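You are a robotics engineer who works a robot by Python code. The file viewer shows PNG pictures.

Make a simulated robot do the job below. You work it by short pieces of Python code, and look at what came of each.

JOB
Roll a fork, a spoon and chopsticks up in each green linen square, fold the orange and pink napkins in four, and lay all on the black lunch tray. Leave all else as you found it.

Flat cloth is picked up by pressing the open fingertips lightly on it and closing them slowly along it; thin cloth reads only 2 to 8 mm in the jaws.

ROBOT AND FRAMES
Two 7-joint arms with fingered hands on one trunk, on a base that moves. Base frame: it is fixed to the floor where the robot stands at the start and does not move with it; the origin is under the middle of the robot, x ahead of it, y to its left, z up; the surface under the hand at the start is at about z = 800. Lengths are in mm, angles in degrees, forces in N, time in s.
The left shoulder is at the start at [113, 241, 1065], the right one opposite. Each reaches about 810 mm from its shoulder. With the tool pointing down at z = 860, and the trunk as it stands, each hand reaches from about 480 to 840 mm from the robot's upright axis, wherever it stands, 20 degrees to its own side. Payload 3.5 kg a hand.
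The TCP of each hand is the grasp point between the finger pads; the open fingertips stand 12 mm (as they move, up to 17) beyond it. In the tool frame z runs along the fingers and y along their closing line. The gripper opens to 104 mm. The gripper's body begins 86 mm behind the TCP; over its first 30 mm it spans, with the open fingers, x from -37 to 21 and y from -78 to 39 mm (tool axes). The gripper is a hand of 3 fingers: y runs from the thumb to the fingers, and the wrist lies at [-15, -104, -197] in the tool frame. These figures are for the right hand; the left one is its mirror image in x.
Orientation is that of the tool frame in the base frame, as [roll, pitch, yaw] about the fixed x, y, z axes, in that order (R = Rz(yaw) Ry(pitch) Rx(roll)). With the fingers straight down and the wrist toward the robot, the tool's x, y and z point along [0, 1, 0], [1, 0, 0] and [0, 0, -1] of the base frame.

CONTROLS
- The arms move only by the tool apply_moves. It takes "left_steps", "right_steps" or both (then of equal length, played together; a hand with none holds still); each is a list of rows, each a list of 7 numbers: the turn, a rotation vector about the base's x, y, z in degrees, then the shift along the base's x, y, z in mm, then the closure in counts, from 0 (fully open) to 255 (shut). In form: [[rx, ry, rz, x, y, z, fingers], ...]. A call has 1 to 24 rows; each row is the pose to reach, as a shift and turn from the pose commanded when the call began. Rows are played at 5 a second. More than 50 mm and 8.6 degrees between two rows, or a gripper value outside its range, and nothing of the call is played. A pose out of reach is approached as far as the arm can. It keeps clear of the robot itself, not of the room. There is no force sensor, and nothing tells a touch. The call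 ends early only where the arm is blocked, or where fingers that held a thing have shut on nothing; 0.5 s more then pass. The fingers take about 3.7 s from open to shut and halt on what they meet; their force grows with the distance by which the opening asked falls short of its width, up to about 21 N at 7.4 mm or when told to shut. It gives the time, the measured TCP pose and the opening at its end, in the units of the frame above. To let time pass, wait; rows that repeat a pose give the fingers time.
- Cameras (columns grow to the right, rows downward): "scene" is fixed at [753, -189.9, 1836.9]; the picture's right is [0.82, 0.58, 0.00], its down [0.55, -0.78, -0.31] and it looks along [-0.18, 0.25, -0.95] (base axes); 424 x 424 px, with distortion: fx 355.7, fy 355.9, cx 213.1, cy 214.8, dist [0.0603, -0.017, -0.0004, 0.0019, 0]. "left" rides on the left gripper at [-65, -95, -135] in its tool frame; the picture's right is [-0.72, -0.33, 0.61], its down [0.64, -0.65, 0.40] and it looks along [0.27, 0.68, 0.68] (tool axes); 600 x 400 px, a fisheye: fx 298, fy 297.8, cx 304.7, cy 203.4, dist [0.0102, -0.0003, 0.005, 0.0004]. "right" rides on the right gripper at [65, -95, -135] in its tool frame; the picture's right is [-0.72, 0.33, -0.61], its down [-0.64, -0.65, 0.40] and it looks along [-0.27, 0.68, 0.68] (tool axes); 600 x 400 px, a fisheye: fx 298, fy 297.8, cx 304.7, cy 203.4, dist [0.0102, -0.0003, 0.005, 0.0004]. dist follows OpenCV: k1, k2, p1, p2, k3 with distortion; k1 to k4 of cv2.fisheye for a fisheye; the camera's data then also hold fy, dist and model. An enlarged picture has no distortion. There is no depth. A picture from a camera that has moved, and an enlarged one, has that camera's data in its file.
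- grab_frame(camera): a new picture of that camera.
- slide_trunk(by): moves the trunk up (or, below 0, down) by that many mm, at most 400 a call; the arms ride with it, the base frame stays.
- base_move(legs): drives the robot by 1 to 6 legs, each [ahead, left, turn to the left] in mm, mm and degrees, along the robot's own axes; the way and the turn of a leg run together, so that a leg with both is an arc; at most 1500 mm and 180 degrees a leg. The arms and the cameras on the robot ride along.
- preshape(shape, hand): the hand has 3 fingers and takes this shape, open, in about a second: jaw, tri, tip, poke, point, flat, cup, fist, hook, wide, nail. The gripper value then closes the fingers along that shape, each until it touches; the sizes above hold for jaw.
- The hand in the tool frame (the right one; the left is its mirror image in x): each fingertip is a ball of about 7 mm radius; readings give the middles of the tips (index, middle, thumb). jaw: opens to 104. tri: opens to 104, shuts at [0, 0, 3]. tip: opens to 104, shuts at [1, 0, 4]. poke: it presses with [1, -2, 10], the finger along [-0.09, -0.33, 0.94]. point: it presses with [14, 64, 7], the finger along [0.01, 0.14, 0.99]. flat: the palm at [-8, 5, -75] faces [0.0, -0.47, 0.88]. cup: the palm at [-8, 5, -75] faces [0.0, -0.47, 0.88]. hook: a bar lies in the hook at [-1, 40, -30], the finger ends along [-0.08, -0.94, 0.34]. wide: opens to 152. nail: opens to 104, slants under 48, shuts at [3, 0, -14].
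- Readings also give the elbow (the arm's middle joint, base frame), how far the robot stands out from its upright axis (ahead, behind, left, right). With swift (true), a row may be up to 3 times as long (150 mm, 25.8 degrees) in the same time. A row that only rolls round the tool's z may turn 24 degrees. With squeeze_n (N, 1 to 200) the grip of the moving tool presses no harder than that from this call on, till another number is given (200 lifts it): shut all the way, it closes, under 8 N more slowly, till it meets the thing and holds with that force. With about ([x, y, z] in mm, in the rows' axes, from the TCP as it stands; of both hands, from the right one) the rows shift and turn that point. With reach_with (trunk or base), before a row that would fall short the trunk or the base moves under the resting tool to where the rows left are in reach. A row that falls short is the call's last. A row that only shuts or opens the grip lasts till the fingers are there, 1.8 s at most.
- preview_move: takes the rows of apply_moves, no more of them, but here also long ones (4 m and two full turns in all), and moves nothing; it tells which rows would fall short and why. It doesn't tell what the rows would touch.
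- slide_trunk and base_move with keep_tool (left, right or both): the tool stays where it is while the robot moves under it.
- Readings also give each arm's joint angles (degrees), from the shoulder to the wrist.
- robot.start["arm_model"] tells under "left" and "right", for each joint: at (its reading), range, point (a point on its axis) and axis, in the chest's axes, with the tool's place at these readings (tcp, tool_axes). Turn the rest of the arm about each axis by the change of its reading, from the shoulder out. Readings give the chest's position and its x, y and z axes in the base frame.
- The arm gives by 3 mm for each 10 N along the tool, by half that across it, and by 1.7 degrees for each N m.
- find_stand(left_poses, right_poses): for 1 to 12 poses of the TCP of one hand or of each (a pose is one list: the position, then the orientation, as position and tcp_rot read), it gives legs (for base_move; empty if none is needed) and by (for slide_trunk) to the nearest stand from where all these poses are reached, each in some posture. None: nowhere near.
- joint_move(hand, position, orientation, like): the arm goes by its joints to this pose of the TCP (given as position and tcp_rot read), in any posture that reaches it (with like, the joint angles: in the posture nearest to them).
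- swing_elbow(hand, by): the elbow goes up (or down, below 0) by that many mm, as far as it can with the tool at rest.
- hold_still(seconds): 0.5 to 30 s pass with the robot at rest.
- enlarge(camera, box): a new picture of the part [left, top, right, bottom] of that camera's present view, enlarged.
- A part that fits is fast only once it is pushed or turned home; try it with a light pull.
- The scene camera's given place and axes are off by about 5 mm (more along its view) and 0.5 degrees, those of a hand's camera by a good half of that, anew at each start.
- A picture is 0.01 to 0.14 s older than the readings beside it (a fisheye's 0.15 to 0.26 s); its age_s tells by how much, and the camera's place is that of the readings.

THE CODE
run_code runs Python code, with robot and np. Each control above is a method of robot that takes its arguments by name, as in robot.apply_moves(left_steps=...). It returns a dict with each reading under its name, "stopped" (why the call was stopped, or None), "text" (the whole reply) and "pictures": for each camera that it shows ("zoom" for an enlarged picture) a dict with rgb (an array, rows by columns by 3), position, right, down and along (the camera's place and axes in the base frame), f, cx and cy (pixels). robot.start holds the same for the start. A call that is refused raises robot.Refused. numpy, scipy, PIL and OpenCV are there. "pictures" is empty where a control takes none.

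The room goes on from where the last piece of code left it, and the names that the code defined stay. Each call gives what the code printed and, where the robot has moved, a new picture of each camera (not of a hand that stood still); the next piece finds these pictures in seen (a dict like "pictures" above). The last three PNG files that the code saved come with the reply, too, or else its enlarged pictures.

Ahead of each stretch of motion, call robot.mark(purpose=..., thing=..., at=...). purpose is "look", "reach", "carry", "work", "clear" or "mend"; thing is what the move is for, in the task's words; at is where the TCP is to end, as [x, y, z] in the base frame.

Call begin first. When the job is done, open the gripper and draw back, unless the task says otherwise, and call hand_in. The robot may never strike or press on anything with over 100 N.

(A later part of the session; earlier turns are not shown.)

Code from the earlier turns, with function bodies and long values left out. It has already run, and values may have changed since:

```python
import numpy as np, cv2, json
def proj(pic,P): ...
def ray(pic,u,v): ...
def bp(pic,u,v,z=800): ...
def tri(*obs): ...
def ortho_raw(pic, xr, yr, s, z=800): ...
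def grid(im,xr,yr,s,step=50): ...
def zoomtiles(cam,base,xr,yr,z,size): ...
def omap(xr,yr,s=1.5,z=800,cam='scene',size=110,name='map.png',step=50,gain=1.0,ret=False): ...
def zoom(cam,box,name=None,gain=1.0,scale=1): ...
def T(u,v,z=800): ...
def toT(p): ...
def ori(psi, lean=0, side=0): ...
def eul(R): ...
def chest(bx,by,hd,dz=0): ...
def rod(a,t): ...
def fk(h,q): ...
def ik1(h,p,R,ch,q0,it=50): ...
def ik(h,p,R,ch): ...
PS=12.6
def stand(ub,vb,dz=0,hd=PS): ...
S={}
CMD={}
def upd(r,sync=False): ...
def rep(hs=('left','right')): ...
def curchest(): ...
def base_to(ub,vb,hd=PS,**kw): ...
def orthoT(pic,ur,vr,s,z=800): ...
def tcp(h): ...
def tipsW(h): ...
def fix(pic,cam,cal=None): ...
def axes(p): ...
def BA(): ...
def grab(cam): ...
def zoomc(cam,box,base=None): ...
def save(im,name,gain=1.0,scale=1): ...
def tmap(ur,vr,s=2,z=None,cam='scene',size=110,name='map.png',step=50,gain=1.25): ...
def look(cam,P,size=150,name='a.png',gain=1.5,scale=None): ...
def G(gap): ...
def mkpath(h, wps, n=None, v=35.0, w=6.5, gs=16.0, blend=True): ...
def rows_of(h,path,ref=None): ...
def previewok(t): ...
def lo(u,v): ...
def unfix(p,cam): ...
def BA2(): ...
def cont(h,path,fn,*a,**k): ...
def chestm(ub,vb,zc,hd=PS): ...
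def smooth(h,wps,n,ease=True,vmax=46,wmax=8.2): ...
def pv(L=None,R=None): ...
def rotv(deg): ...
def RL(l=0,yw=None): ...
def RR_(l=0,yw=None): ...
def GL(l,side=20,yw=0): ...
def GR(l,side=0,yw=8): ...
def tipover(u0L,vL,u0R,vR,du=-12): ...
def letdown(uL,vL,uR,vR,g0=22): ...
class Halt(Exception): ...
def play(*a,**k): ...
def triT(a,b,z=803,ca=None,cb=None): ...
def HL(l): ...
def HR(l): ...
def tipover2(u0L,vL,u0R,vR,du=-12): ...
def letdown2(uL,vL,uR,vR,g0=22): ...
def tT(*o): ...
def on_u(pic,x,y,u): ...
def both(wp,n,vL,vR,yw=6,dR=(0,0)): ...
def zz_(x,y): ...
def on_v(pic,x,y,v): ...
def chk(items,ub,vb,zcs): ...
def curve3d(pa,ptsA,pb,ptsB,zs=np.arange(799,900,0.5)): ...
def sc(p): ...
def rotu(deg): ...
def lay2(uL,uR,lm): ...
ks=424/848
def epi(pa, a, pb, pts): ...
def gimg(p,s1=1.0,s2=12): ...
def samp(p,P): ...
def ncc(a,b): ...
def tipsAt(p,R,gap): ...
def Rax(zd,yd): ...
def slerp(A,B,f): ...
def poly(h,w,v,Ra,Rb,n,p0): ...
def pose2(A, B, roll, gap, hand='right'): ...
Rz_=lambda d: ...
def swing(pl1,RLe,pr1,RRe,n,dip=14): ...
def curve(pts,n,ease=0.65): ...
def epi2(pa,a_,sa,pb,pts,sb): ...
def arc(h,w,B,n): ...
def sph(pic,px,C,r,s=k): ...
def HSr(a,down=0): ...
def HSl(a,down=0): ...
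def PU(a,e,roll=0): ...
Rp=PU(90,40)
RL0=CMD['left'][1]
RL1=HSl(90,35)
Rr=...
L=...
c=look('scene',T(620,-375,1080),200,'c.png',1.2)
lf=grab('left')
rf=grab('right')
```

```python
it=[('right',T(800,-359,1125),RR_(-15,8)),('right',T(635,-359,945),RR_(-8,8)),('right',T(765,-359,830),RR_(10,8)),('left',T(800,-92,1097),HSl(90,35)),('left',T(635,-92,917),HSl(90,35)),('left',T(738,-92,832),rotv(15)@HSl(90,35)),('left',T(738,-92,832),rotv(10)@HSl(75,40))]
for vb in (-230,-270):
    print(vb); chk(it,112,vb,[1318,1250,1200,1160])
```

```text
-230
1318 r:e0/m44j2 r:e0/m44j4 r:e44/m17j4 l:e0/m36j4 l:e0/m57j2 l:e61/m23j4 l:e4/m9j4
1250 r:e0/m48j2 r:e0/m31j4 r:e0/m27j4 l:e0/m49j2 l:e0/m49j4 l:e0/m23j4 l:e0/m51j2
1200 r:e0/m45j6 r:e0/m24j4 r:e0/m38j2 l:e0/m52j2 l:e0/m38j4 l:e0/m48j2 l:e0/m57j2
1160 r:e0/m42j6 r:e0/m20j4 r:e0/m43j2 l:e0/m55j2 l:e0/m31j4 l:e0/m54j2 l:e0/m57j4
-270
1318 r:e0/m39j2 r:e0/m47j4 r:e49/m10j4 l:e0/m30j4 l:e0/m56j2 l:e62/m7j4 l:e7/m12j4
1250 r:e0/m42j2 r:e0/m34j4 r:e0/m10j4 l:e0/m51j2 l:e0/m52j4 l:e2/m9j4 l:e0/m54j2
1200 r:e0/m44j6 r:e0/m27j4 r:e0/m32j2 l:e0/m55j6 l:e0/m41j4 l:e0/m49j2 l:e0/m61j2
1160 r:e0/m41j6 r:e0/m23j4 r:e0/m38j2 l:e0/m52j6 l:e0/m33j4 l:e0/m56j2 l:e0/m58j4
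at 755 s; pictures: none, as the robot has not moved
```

```python
robot.mark(purpose='mend',thing='pink napkin',at=[float(x) for x in T(795,-359,1130)])
base_to(112,-235)
RLf=HSl(84,35); RRf=RR_(-15,8)
Rr=smooth('right',[(T(700,-350,1165),RRf,255),(T(792,-359,1135),RRf,255)],9)
L=smooth('left',[(T(700,-88,1143),RLf,255),(T(792,-93,1107),RLf,255)],len(Rr))
pv(L,Rr)
try:
    play(L,Rr)
    r=upd(robot.slide_trunk(by=-115,keep_tool='both'),True); print(r['stopped'],S['chest position'])
except Halt: print('halt')
rep()
lf=grab('left'); rf=grab('right'); save(lf['rgb'],'l.png',1.6,1.5); save(rf['rgb'],'r.png',1.4,1.5)
c=look('scene',T(780,-230,950),200,'c.png',1.3)
```

```text
base [ 109.1 -234.2] 12.5 stopped None
every row is in reach
left T [ 792.9  -91.9 1106.5] err [ 0.9  1.1 -0.5] rot err 0.2 gap 3.2 g 255 tips [[-7.2, 5.0, 2.3], [11.5, 6.4, 2.3], [-0.1, -2.9, 0.1]] q [59, 24, -35, 58, 77, -46, 28] elb [ 397.  114. 1177.]
right T [ 792.  -358.5 1134.7] err [-0.   0.5 -0.3] rot err 0.3 gap 2.9 g 255 tips [[5.6, 5.7, 2.7], [-10.7, 7.1, 2.9], [-1.5, -3.1, 1.0]] q [108, 21, -121, 73, 60, -38, 69] elb [ 435. -557. 1379.]
t 761.2 stopped None
None [204.0, -193.4, 1206.1]
left T [ 793.2  -92.2 1107.3] err [0. 0. 0.] rot err 0.0 gap 3.2 g 255 tips [[-7.2, 5.0, 2.3], [11.5, 6.4, 2.3], [-0.1, -2.9, 0.1]] q [70, 30, -36, 74, 73, -56, 47] elb [ 426.  146. 1100.]
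right T [ 792.1 -358.  1135.6] err [0. 0. 0.] rot err 0.0 gap 2.9 g 255 tips [[5.6, 5.7, 2.7], [-10.7, 7.1, 2.9], [-1.5, -3.1, 1.0]] q [125, 24, -117, 79, 73, -47, 59] elb [ 434. -574. 1326.]
t 764.0 stopped None
at 764 s; pictures: scene, right, left, l.png, r.png, c.png
```

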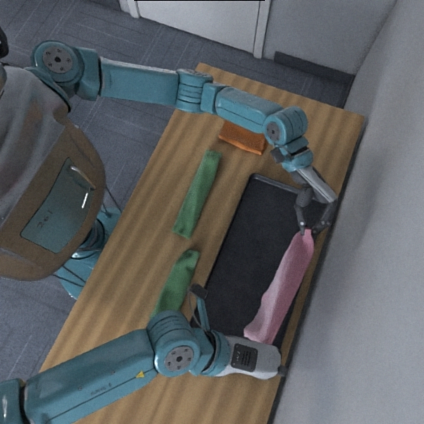

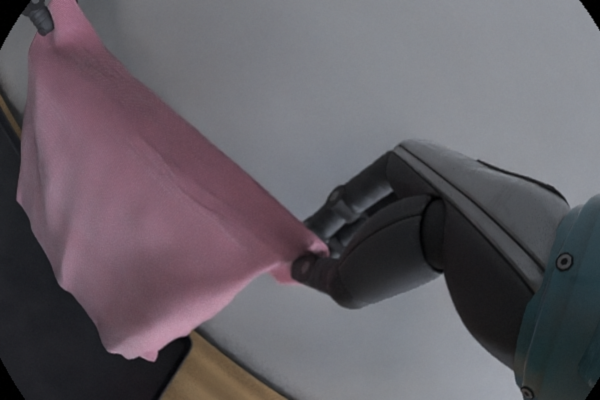

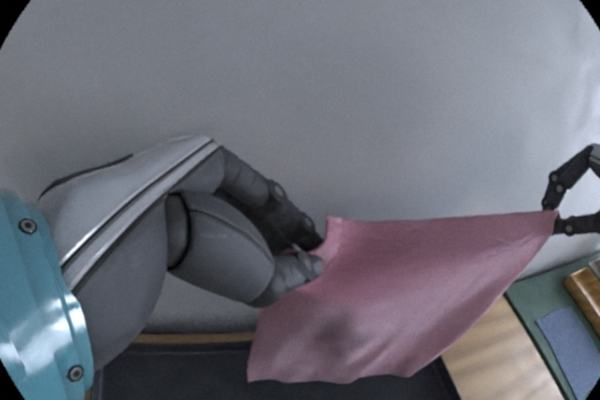

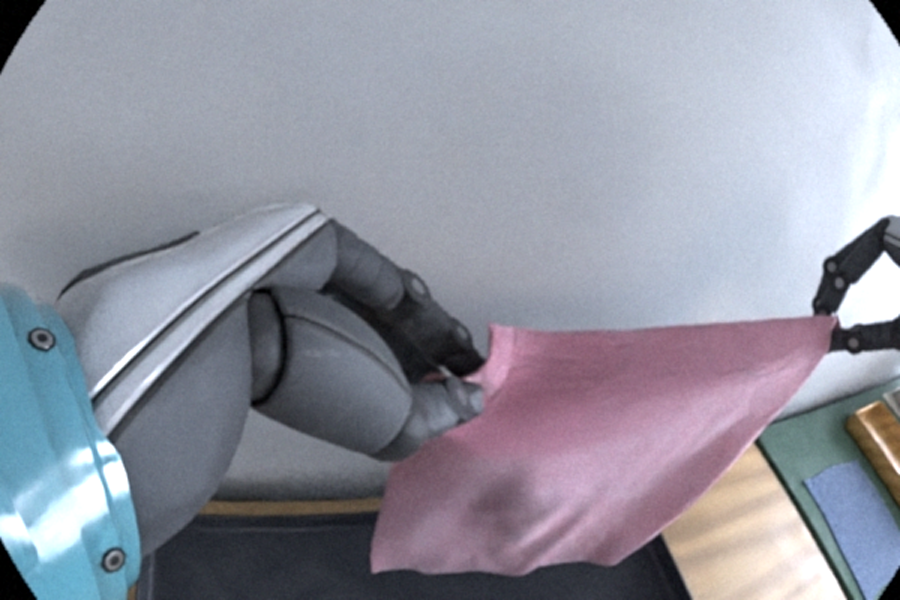

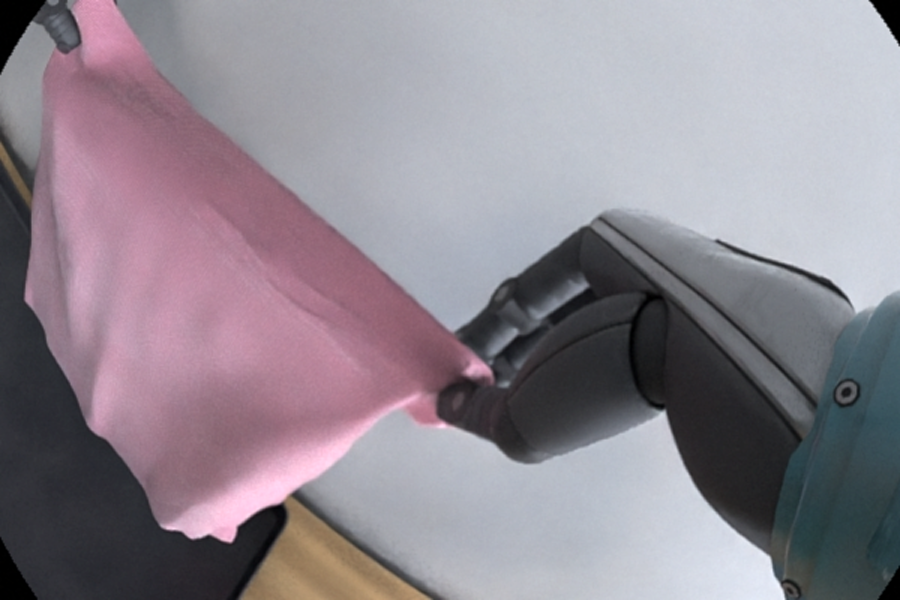

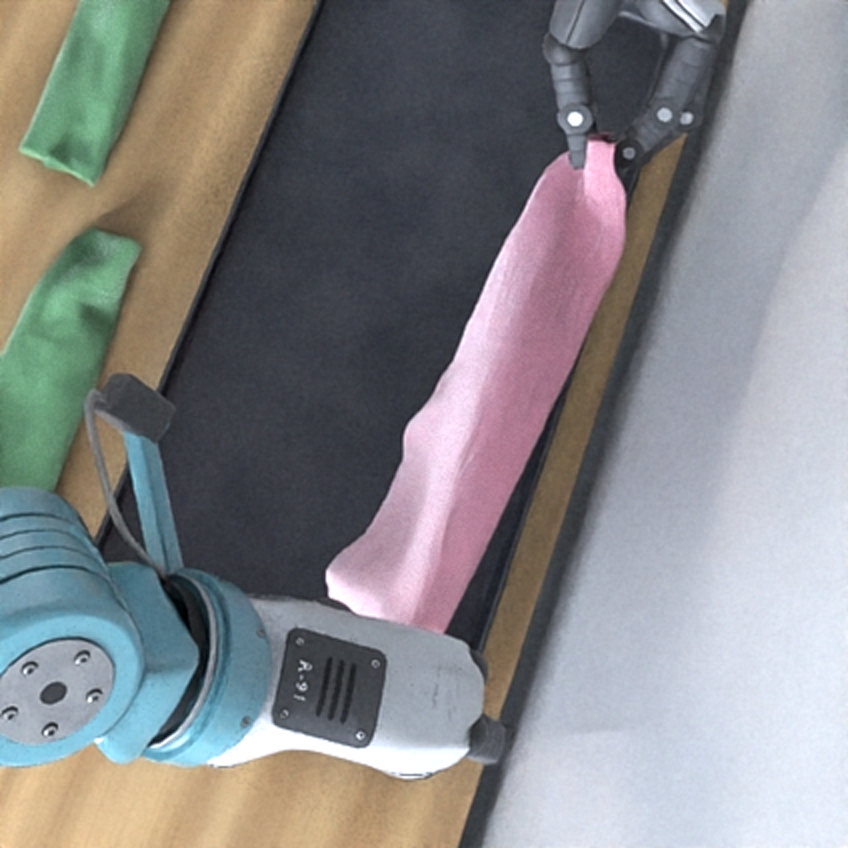

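```python
print('A2',tT((lf,372/1.5,573/1.5),(rf,25/1.5,300/1.5)))
eL=[(372,573),(400,570),(450,573),(490,571),(520,576),(550,565),(590,563),(612,566)]
for p in [(48,345),(75,390),(92,430),(120,455),(145,495),(163,527)]: print(p,epi2(rf,p,1/1.5,lf,eL,1/1.5))
b=look('right',T(790,-350,850),110,'b.png',1.5)
for z in (835,845): print([np.round(toT(bp(rf,p[0]/1.5,p[1]/1.5,z))[:2]).tolist() for p in [(163,527),(190,540),(210,537),(233,542)]])
```

```text
A2 (array([802.6, -81.3, 835.4]), [2.0, 2.0])
(48, 345) (array([ 813.3, -114.5,  791.9]), 0.2, array([400., 570.]))
(75, 390) (array([ 845.1, -135.8,  679.8]), 0.8, array([400., 570.]))
(92, 430) (array([ 789.6, -213.5,  805.1]), 0.0, array([502., 573.]))
(120, 455) (array([ 782. , -252. ,  835.4]), 2.0, array([550., 565.]))
(145, 495) (array([ 793. , -289.2,  774. ]), 0.0, array([553., 565.]))
(163, 527) (array([ 824.6, -329. ,  617.2]), 0.0, array([526., 574.]))
[[764.0, -320.0], [772.0, -345.0], [787.0, -357.0], [798.0, -376.0]]
[[762.0, -320.0], [769.0, -344.0], [784.0, -356.0], [794.0, -374.0]]
at 764 s; pictures: b.png
```

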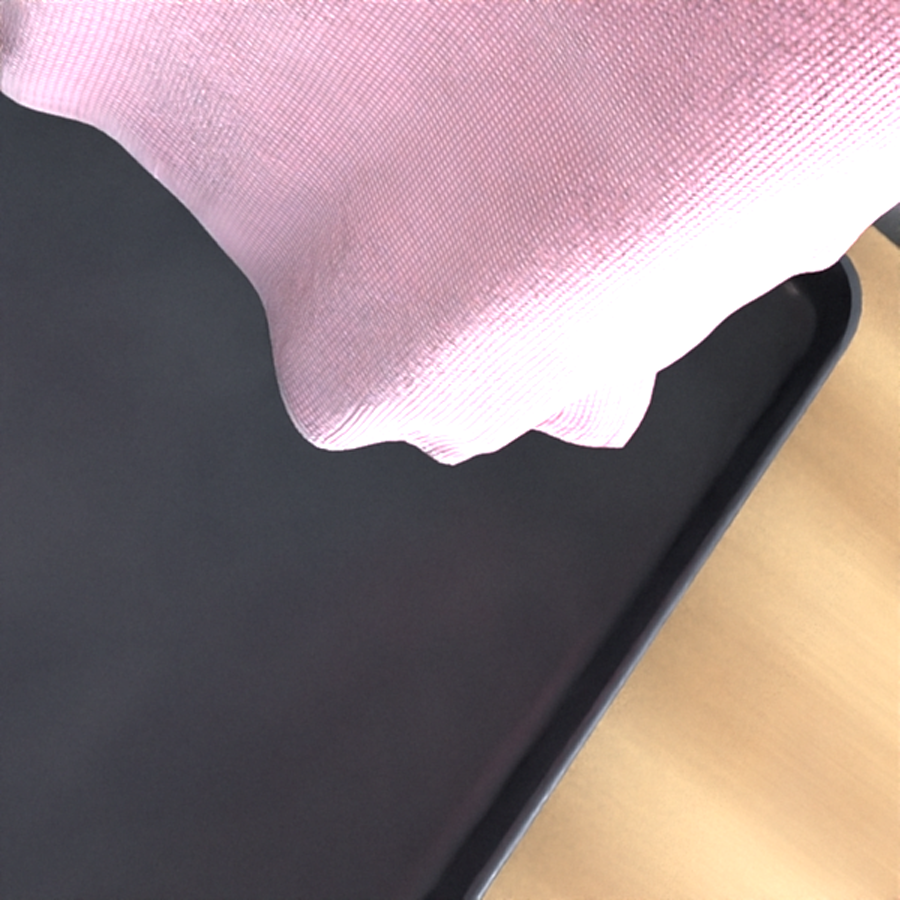

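```python
wp=[(826,1130),(806,1109),(770,1086),(724,1049),(674,1000),(636,962)]
Rr=smooth('right',[(T(u_,-360,z_),RR_(-15+7*i/5,8),255) for i,(u_,z_) in enumerate(wp)],17)
L=smooth('left',[(T(u_,-92,z_-28),RLf,255) for i,(u_,z_) in enumerate(wp)],len(Rr))
n=max(len(L),len(Rr)); L+=[L[-1]]*(n-len(L)); Rr+=[Rr[-1]]*(n-len(Rr))
pv(L,Rr)
robot.mark(purpose='mend',thing='pink napkin',at=[float(x) for x in Rr[-1][0]])
try: play(L,Rr)
except Halt: print('halt')
tmap((570,890),(-440,-20),2.2,z=804,cam='scene',size=110,name='map.png',step=20,gain=1.3)
lf=grab('left'); rf=grab('right'); save(lf['rgb'],'l.png',1.6,1.5); save(rf['rgb'],'r.png',1.4,1.5)
```

```text
every row is in reach
left T [635.7 -91.9 933.5] err [-0.3  0.1 -0.5] rot err 0.3 gap 3.2 g 255 tips [[-7.2, 5.0, 2.3], [11.5, 6.4, 2.3], [-0.1, -2.9, 0.1]] q [28, 46, -32, 110, 57, -37, 60] elb [ 278.  215. 1005.]
right T [ 635.5 -359.8  961.1] err [-0.5  0.2 -0.9] rot err 0.5 gap 2.9 g 255 tips [[5.6, 5.7, 2.7], [-10.7, 7.1, 2.9], [-1.5, -3.1, 1.0]] q [116, 35, -124, 118, 42, -58, 96] elb [ 430. -627. 1269.]
t 767.9 stopped None
at 768 s; pictures: scene, right, left, map.png, l.png, r.png
```

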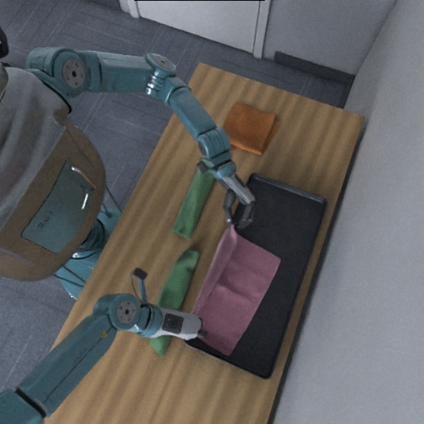

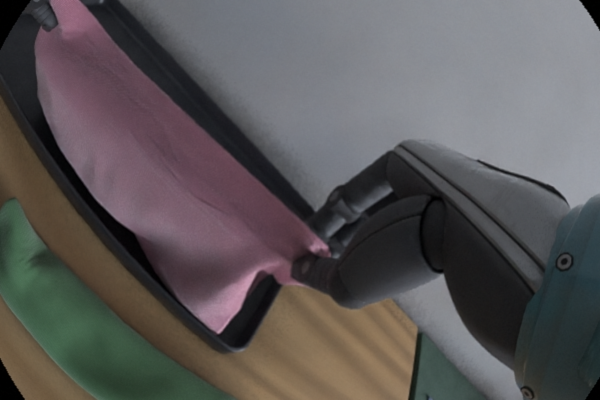

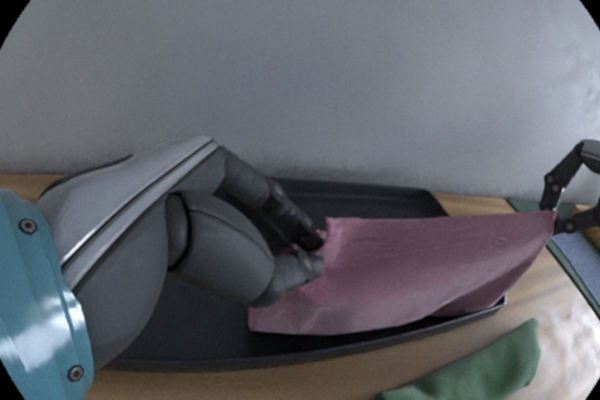

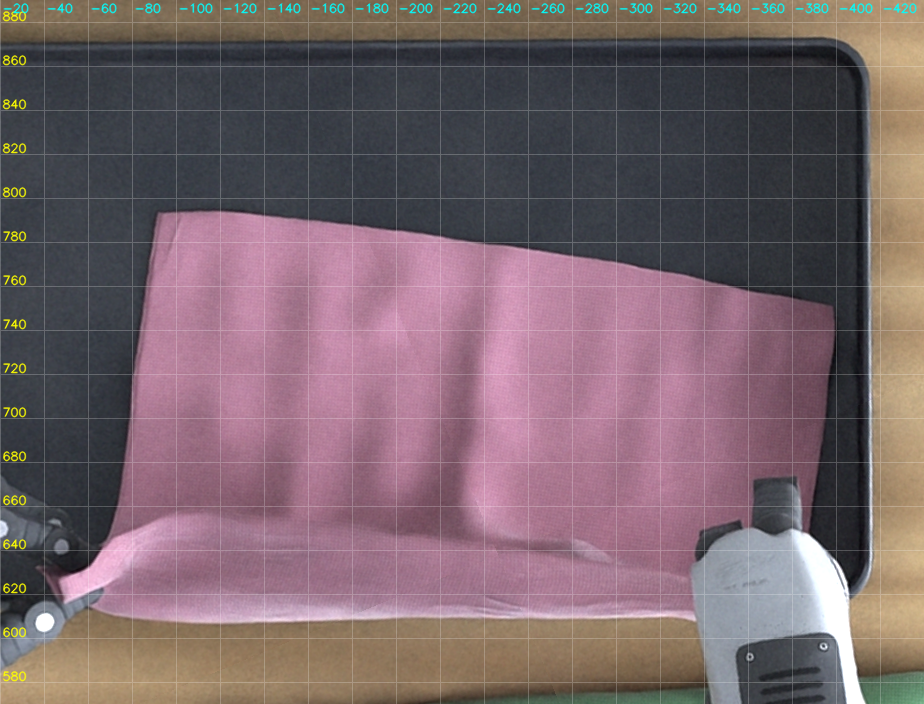

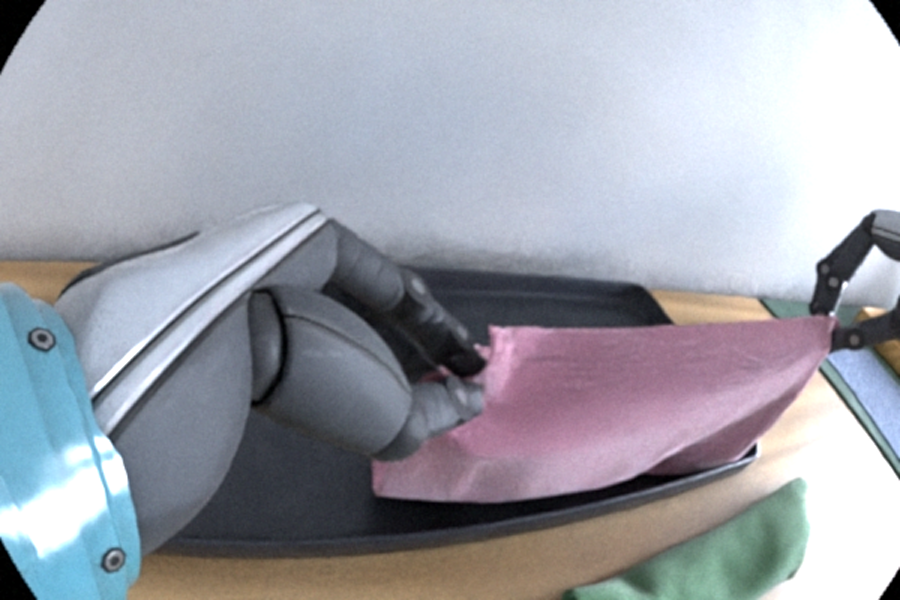

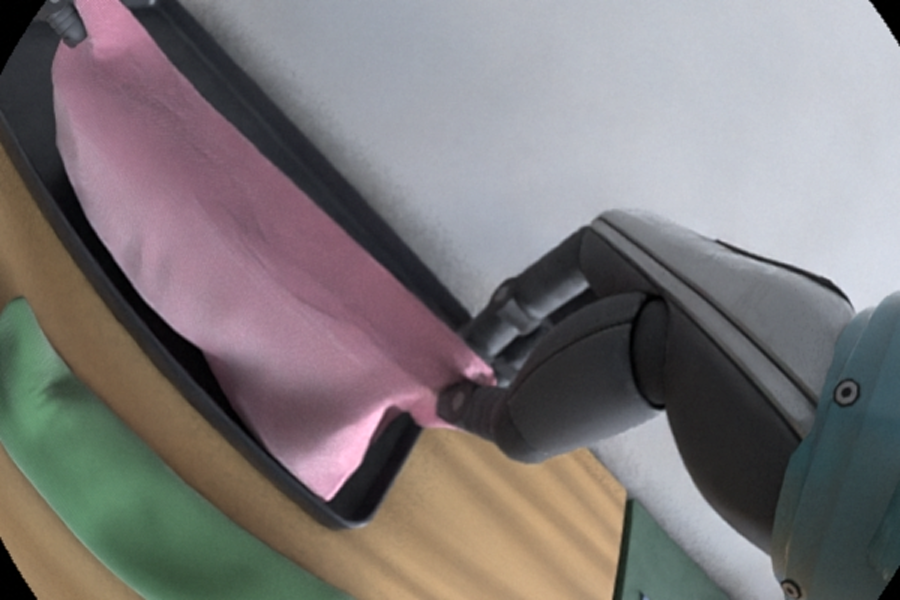

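```python
Rr=smooth('right',[(T(695,-358,1012),RR_(-10,8),255),(T(745,-356,1050),RR_(-12,8),255),(T(780,-354,1058),RR_(-12,8),255)],11)
L=smooth('left',[(T(685,-90,985),RLf,255),(T(732,-88,1022),RLf,255),(T(750,-88,1032),RLf,255)],len(Rr))
n=max(len(L),len(Rr)); L+=[L[-1]]*(n-len(L)); Rr+=[Rr[-1]]*(n-len(Rr))
try: play(L,Rr)
except Halt: print('halt')
tmap((600,890),(-440,-20),2.2,z=804,cam='scene',size=110,name='map.png',step=20,gain=1.3)
lf=grab('left'); rf=grab('right'); save(lf['rgb'],'l.png',1.6,1.5); save(rf['rgb'],'r.png',1.4,1.5)
```

```text
left T [ 749.2  -88.2 1031.5] err [-0.8 -0.2 -0.5] rot err 0.1 gap 3.2 g 255 tips [[-7.2, 5.0, 2.3], [11.5, 6.4, 2.3], [-0.1, -2.9, 0.1]] q [55, 37, -35, 87, 70, -50, 50] elb [ 380.  173. 1050.]
right T [ 779.6 -354.4 1057.5] err [-0.4 -0.4 -0.5] rot err 0.3 gap 2.9 g 255 tips [[5.6, 5.7, 2.7], [-10.7, 7.1, 2.9], [-1.5, -3.1, 1.0]] q [120, 24, -120, 83, 67, -45, 67] elb [ 446. -573. 1298.]
t 770.9 stopped None
at 771 s; pictures: scene, right, left, map.png, l.png, r.png
```

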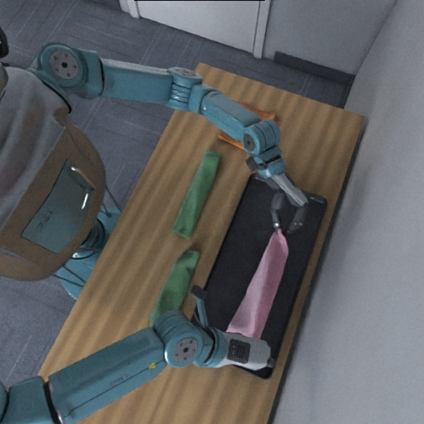

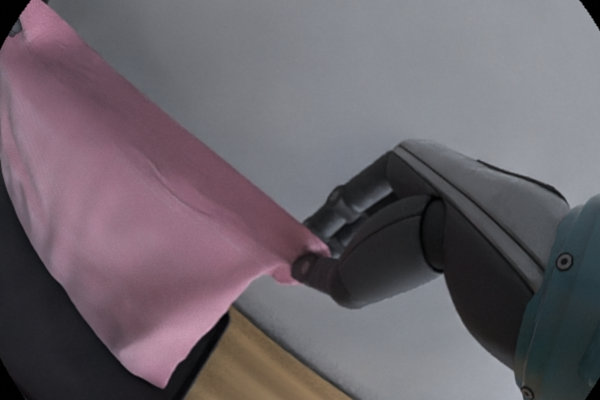

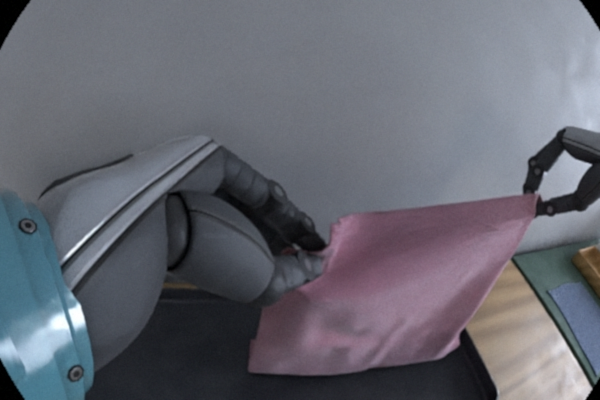

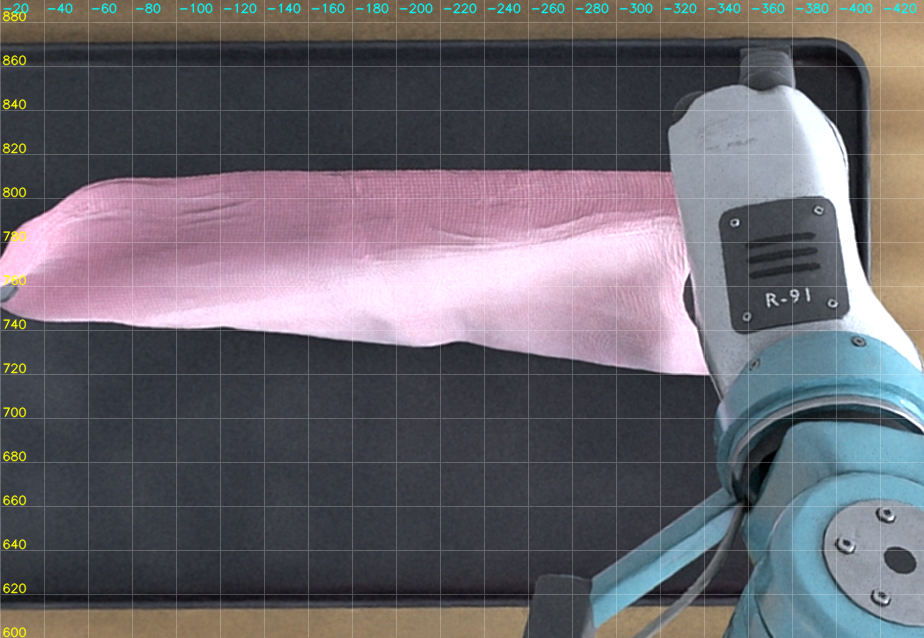

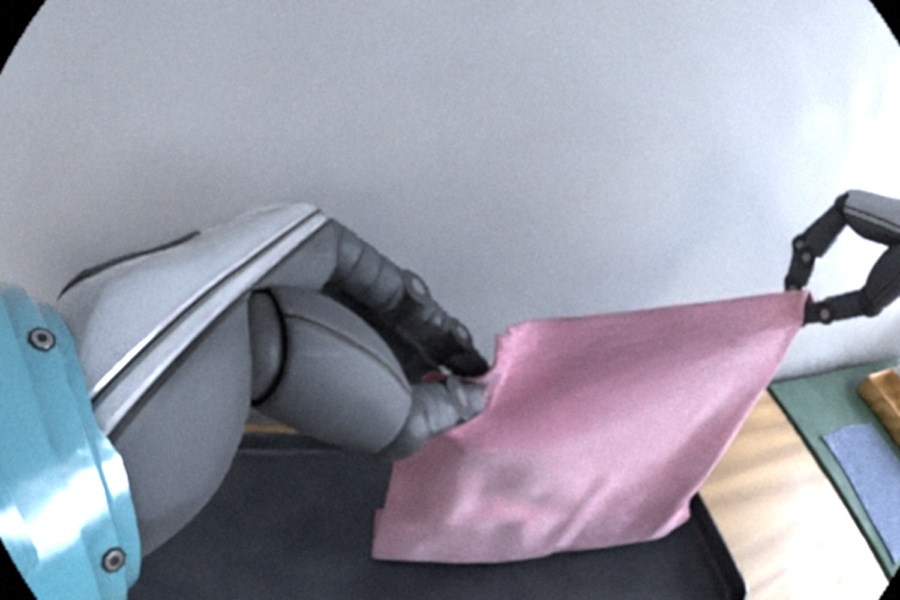

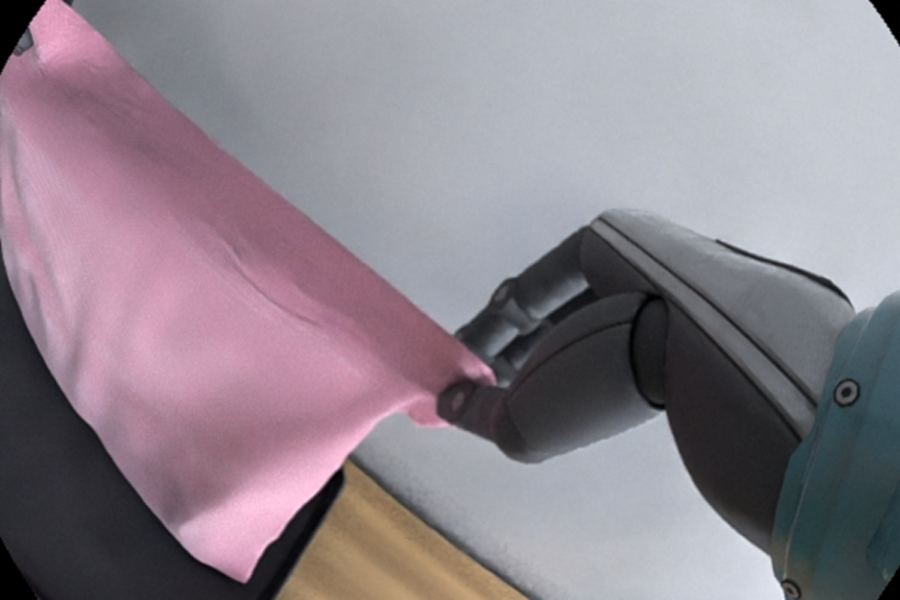

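```python
wr=[(800,1110),(858,1126),(846,1106),(803,1076),(742,1030),(682,990),(640,964)]
wl=[(775,1082),(830,1098),(820,1079),(782,1049),(727,1003),(673,962),(638,936)]
Rr=smooth('right',[(T(u_,-357,z_),RR_(-18 if i<4 else -10,8),255) for i,(u_,z_) in enumerate(wr[:2])],7)
L=smooth('left',[(T(u_,-89,z_),HSl(78,35),255) for (u_,z_) in wl[:2]],len(Rr))
Rr=cont('right',Rr,smooth,[(T(u_,-357,z_),RR_(-18+2*i,8),255) for i,(u_,z_) in enumerate(wr[2:])],16)
L=cont('left',L,smooth,[(T(u_,-89,z_),HSl(80+i,35),255) for i,(u_,z_) in enumerate(wl[2:])],len(Rr)-len(L))
n=max(len(L),len(Rr)); L+=[L[-1]]*(n-len(L)); Rr+=[Rr[-1]]*(n-len(Rr)); print(n)
print('max u of hand envelope',max(toT(p[0]+p[1]@np.array(q))[0] for p in L for q in [(0,52,-20),(0,52,-60),(0,45,-100),(0,25,8)]),max(toT(p[0]+p[1]@np.array(q))[0] for p in Rr for q in [(0,52,-20),(0,52,-60),(0,25,8)]))
pv(L,Rr)
```

```text
23
max u of hand envelope 877.4574495068591 900.793306894597
every row is in reach
at 771 s; pictures: scene
```

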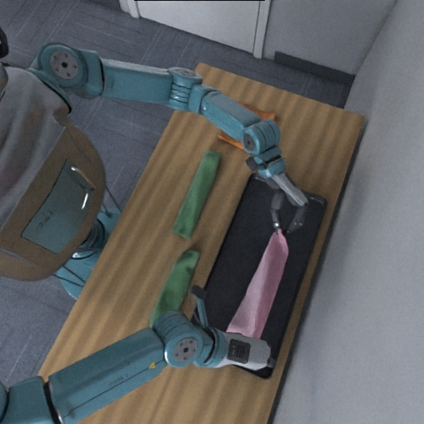

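```python
wr=[(800,1110,-22),(850,1126,-30),(840,1106,-28),(800,1076,-22),(742,1030,-16),(682,990,-11),(640,964,-8)]
wl=[(772,1082),(824,1098),(815,1079),(779,1049),(727,1003),(673,962),(638,936)]
Rr=smooth('right',[(T(u_,-357,z_),RR_(l_,8),255) for u_,z_,l_ in wr[:2]],7)
L=smooth('left',[(T(u_,-89,z_),HSl(78,35),255) for (u_,z_) in wl[:2]],len(Rr))
Rr=cont('right',Rr,smooth,[(T(u_,-357,z_),RR_(l_,8),255) for u_,z_,l_ in wr[2:]],16)
L=cont('left',L,smooth,[(T(u_,-89,z_),HSl(80+i,35),255) for i,(u_,z_) in enumerate(wl[2:])],len(Rr)-len(L))
n=max(len(L),len(Rr)); L+=[L[-1]]*(n-len(L)); Rr+=[Rr[-1]]*(n-len(Rr)); print(n)
try: play(L,Rr)
except Halt: print('halt')
tmap((570,890),(-440,-20),2.2,z=804,cam='scene',size=110,name='map.png',step=20,gain=1.3)
lf=grab('left'); rf=grab('right'); save(lf['rgb'],'l.png',1.6,1.5); save(rf['rgb'],'r.png',1.4,1.5)
```

```text
23
left T [637.5 -88.8 935.7] err [-0.5  0.2 -0.3] rot err 0.2 gap 3.2 g 255 tips [[-7.2, 5.0, 2.3], [11.5, 6.4, 2.3], [-0.1, -2.9, 0.1]] q [29, 48, -33, 110, 59, -36, 60] elb [ 281.  219. 1010.]
right T [ 639.7 -357.2  963.3] err [-0.3 -0.2 -0.7] rot err 0.5 gap 2.9 g 255 tips [[6.7, 5.2, 3.2], [-10.7, 7.1, 2.9], [-1.0, -2.7, -0.5]] q [116, 34, -123, 117, 42, -58, 96] elb [ 431. -623. 1269.]
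t 776.4 stopped None
at 777 s; pictures: scene, right, left, map.png, l.png, r.png
```

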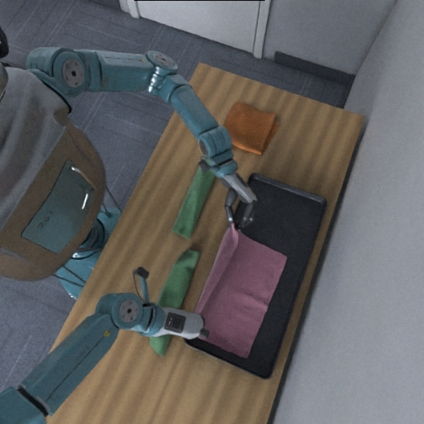

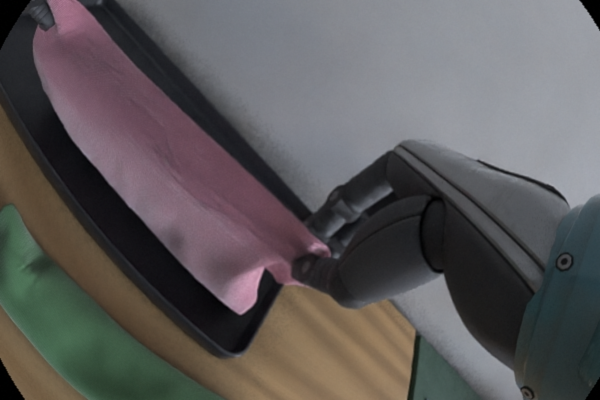

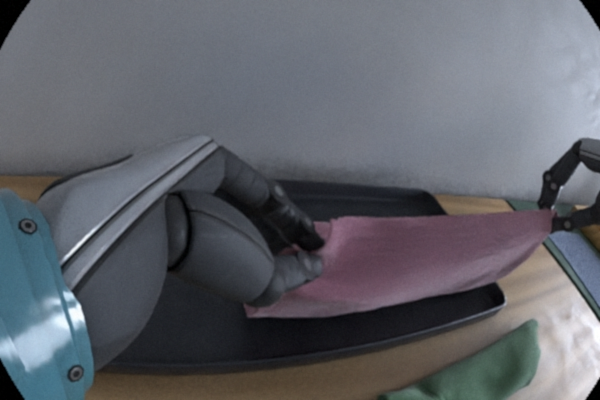

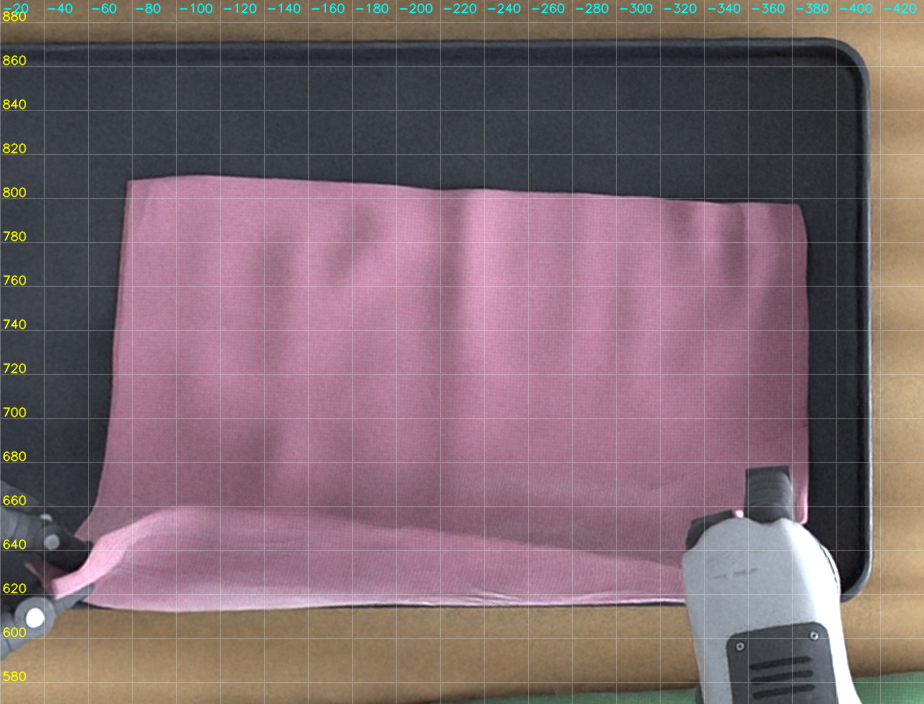

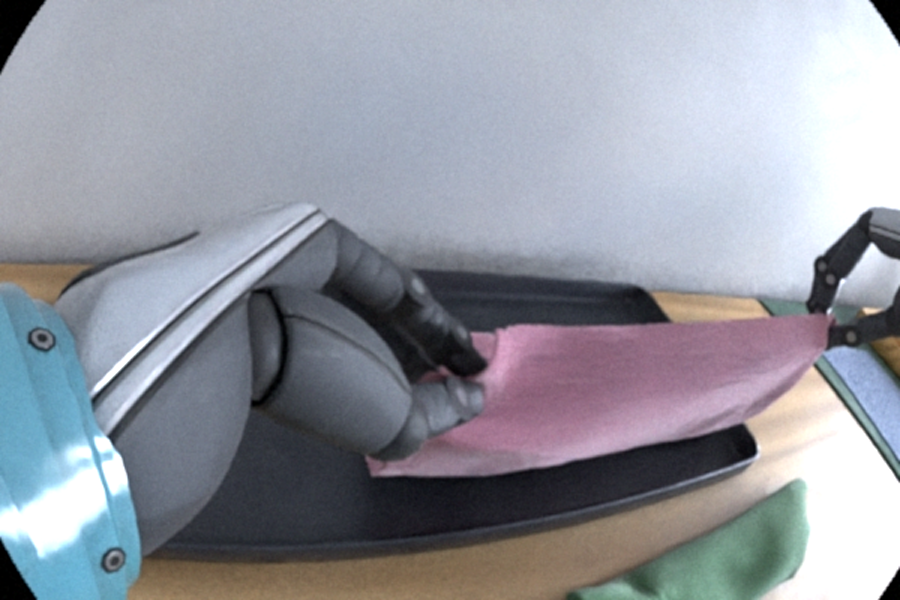

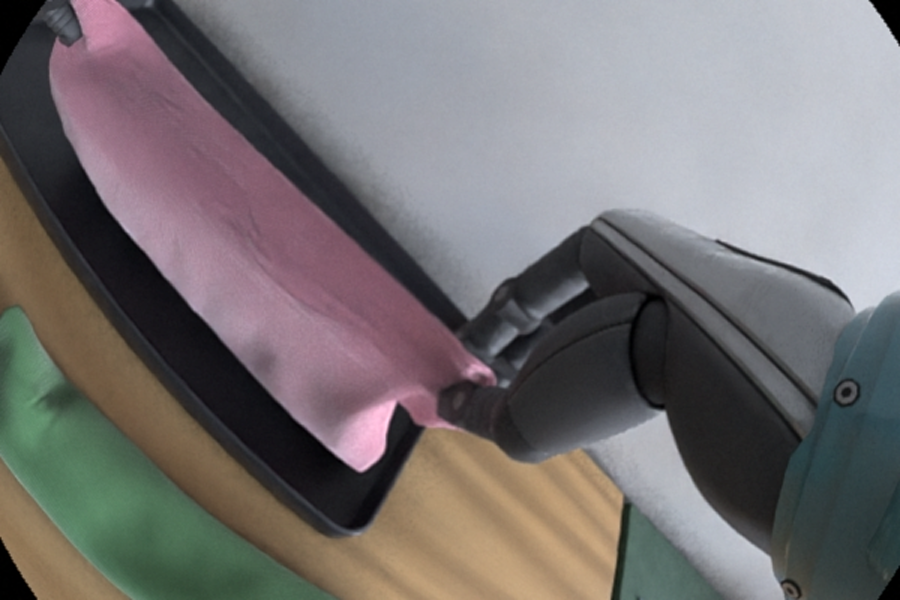

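```python
wl=[(614,932,0)]; wr=[(626,960,-8)]
L=smooth('left',[(T(613,-88,932),HSl(84,35),255)],4); Rr=smooth('right',[(T(625,-357,960),RR_(-8,8),255)],4)
cl=curve([(613,932,0),(655,920,5),(692,892,12),(712,852,18)],11)
cr=curve([(625,960,-8),(676,940,-1),(718,900,7),(741,855,12)],11)
L+=[[T(c_[0],-88-2*(i+1)/11,c_[1]),rotv(c_[2])@HSl(84,35),255] for i,c_ in enumerate(cl)]
Rr+=[[T(c_[0],-357-1*(i+1)/11,c_[1]),RR_(c_[2],8),255] for i,c_ in enumerate(cr)]
pv(L,Rr)
robot.mark(purpose='work',thing='pink napkin',at=[float(x) for x in Rr[-1][0]])
try: play(L,Rr)
except Halt: print('halt')
tmap((590,850),(-440,-20),2.2,z=806,cam='scene',size=110,name='map.png',step=20,gain=1.3)
lf=grab('left'); rf=grab('right'); save(lf['rgb'],'l.png',1.6,1.5); save(rf['rgb'],'r.png',1.4,1.5)
```

```text
every row is in reach
left T [711.6 -90.4 851.5] err [-0.4 -0.4 -0.5] rot err 0.3 gap 3.2 g 255 tips [[-7.1, 6.3, 3.1], [11.5, 6.4, 2.3], [-0.1, -2.9, 0.1]] q [46, 32, -40, 72, 75, -48, 42] elb [ 360.  149. 1007.]
right T [ 740.6 -358.2  854.2] err [-0.4 -0.2 -0.8] rot err 0.2 gap 2.5 g 255 tips [[4.9, 4.7, 3.7], [-10.7, 7.1, 2.9], [-1.0, -1.2, 0.8]] q [96, 16, -120, 60, 88, -43, 44] elb [ 473. -532. 1184.]
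t 780.1 stopped None
at 780 s; pictures: scene, right, left, map.png, l.png, r.png
```

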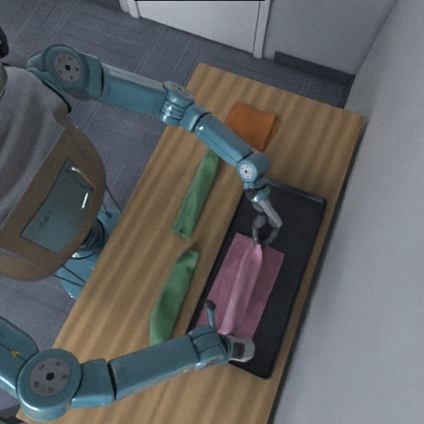

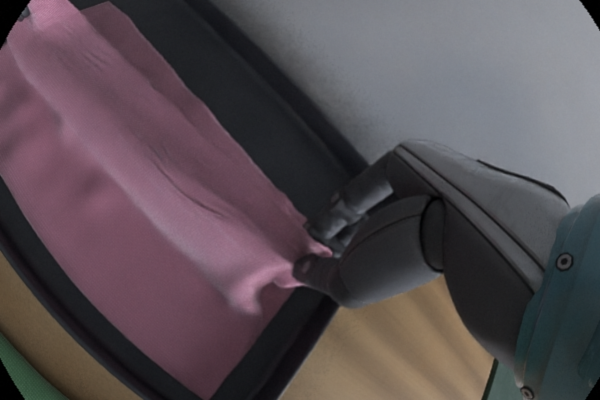

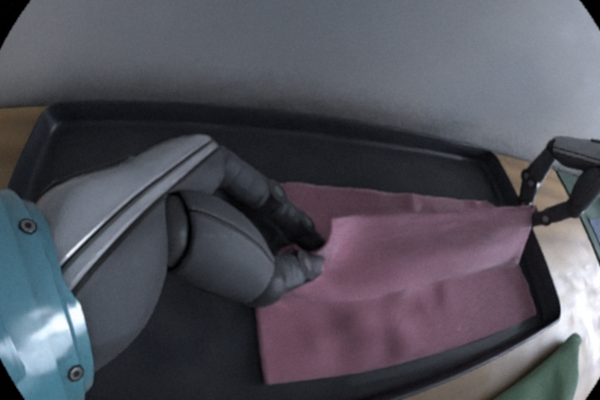

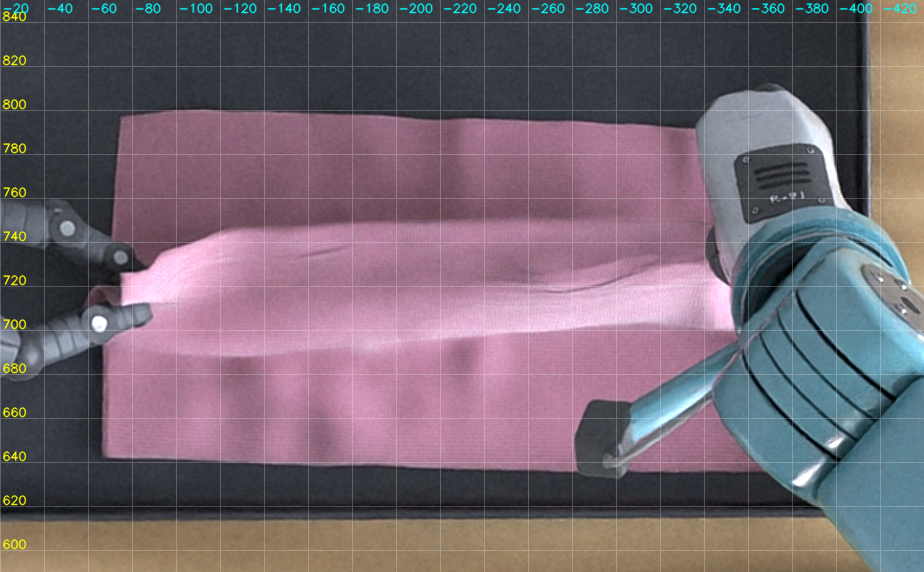

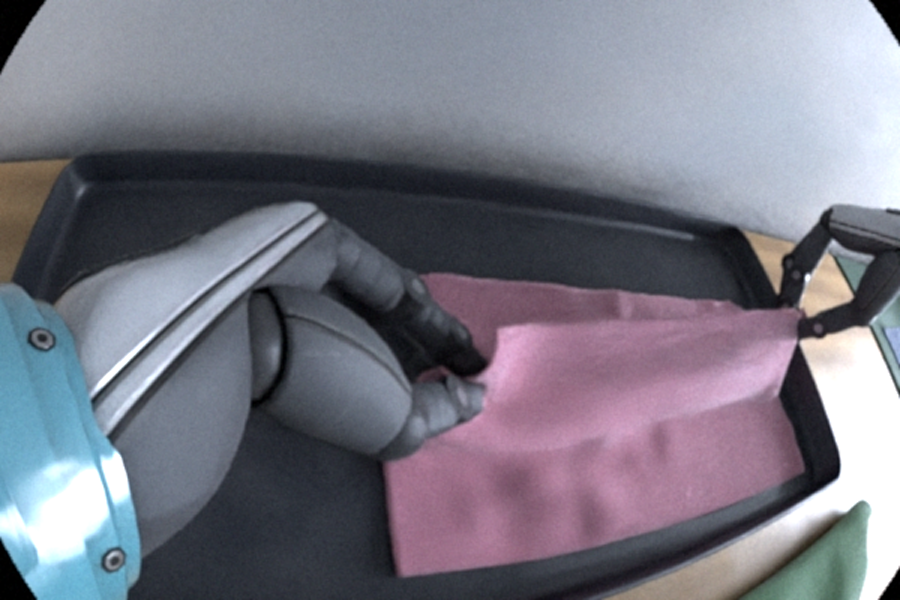

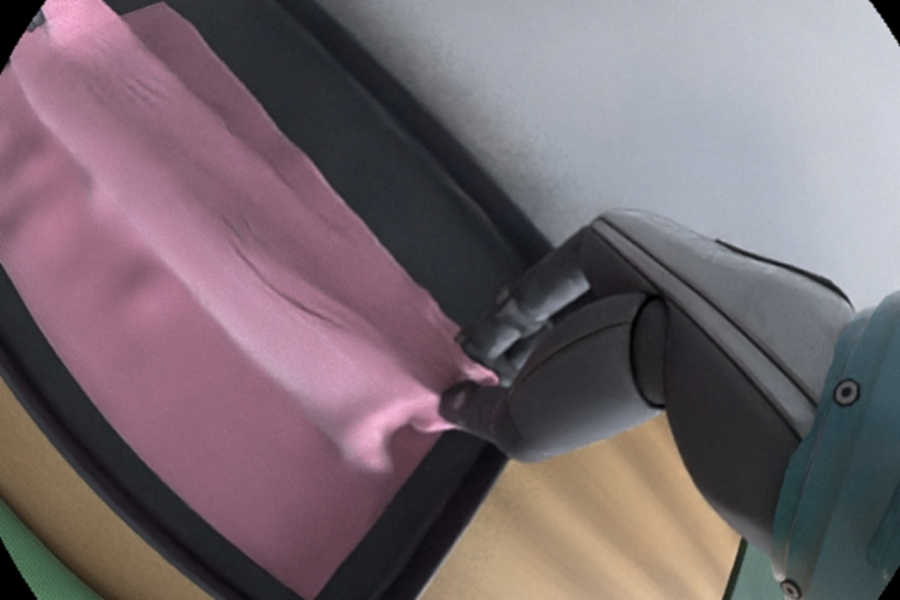

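```python
L=smooth('left',[(T(728,-91,842),rotv(22)@HSl(84,35),255),(T(740,-92,831),rotv(24)@HSl(84,35),255)],5)
Rr=smooth('right',[(T(755,-359,843),RR_(15,8),255),(T(765,-359,832),RR_(18,8),255)],5)
print('left low pts',[np.round(toT(L[-1][0]+L[-1][1]@np.array(q)))[2] for q in [(11,30,-10),(11,45,-30),(24,50,-60),(37,39,-86),(28,-60,-60)]])
print('right low pts',[np.round(toT(Rr[-1][0]+Rr[-1][1]@np.array(q))).tolist() for q in [(-11,30,-8),(-11,42,-20),(-24,50,-60)]])
pv(L,Rr)
try: play(L,Rr)
except Halt: print('halt')
tmap((590,850),(-440,-20),2.2,z=806,cam='scene',size=110,name='map.png',step=20,gain=1.3)
lf=grab('left'); rf=grab('right'); save(lf['rgb'],'l.png',1.6,1.5); save(rf['rgb'],'r.png',1.4,1.5)
```

```text
left low pts [np.float64(816.0), np.float64(822.0), np.float64(827.0), np.float64(836.0), np.float64(869.0)]
right low pts [[797.0, -366.0, 830.0], [812.0, -364.0, 838.0], [834.0, -376.0, 873.0]]
every row is in reach
left T [739.5 -92.3 830.6] err [-0.5 -0.3 -0.4] rot err 0.1 gap 3.2 g 255 tips [[-7.1, 6.3, 3.1], [11.5, 6.4, 2.3], [-0.1, -2.9, 0.1]] q [53, 24, -40, 52, 80, -52, 33] elb [ 397.  110. 1020.]
right T [ 764.6 -358.7  831.1] err [-0.4  0.3 -0.9] rot err 0.2 gap 2.5 g 255 tips [[4.9, 4.7, 3.7], [-10.7, 7.1, 2.9], [-1.0, -1.2, 0.8]] q [86, 2, -110, 23, 101, -52, 15] elb [ 471. -457. 1132.]
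t 781.8 stopped None
at 782 s; pictures: scene, right, left, map.png, l.png, r.png
```

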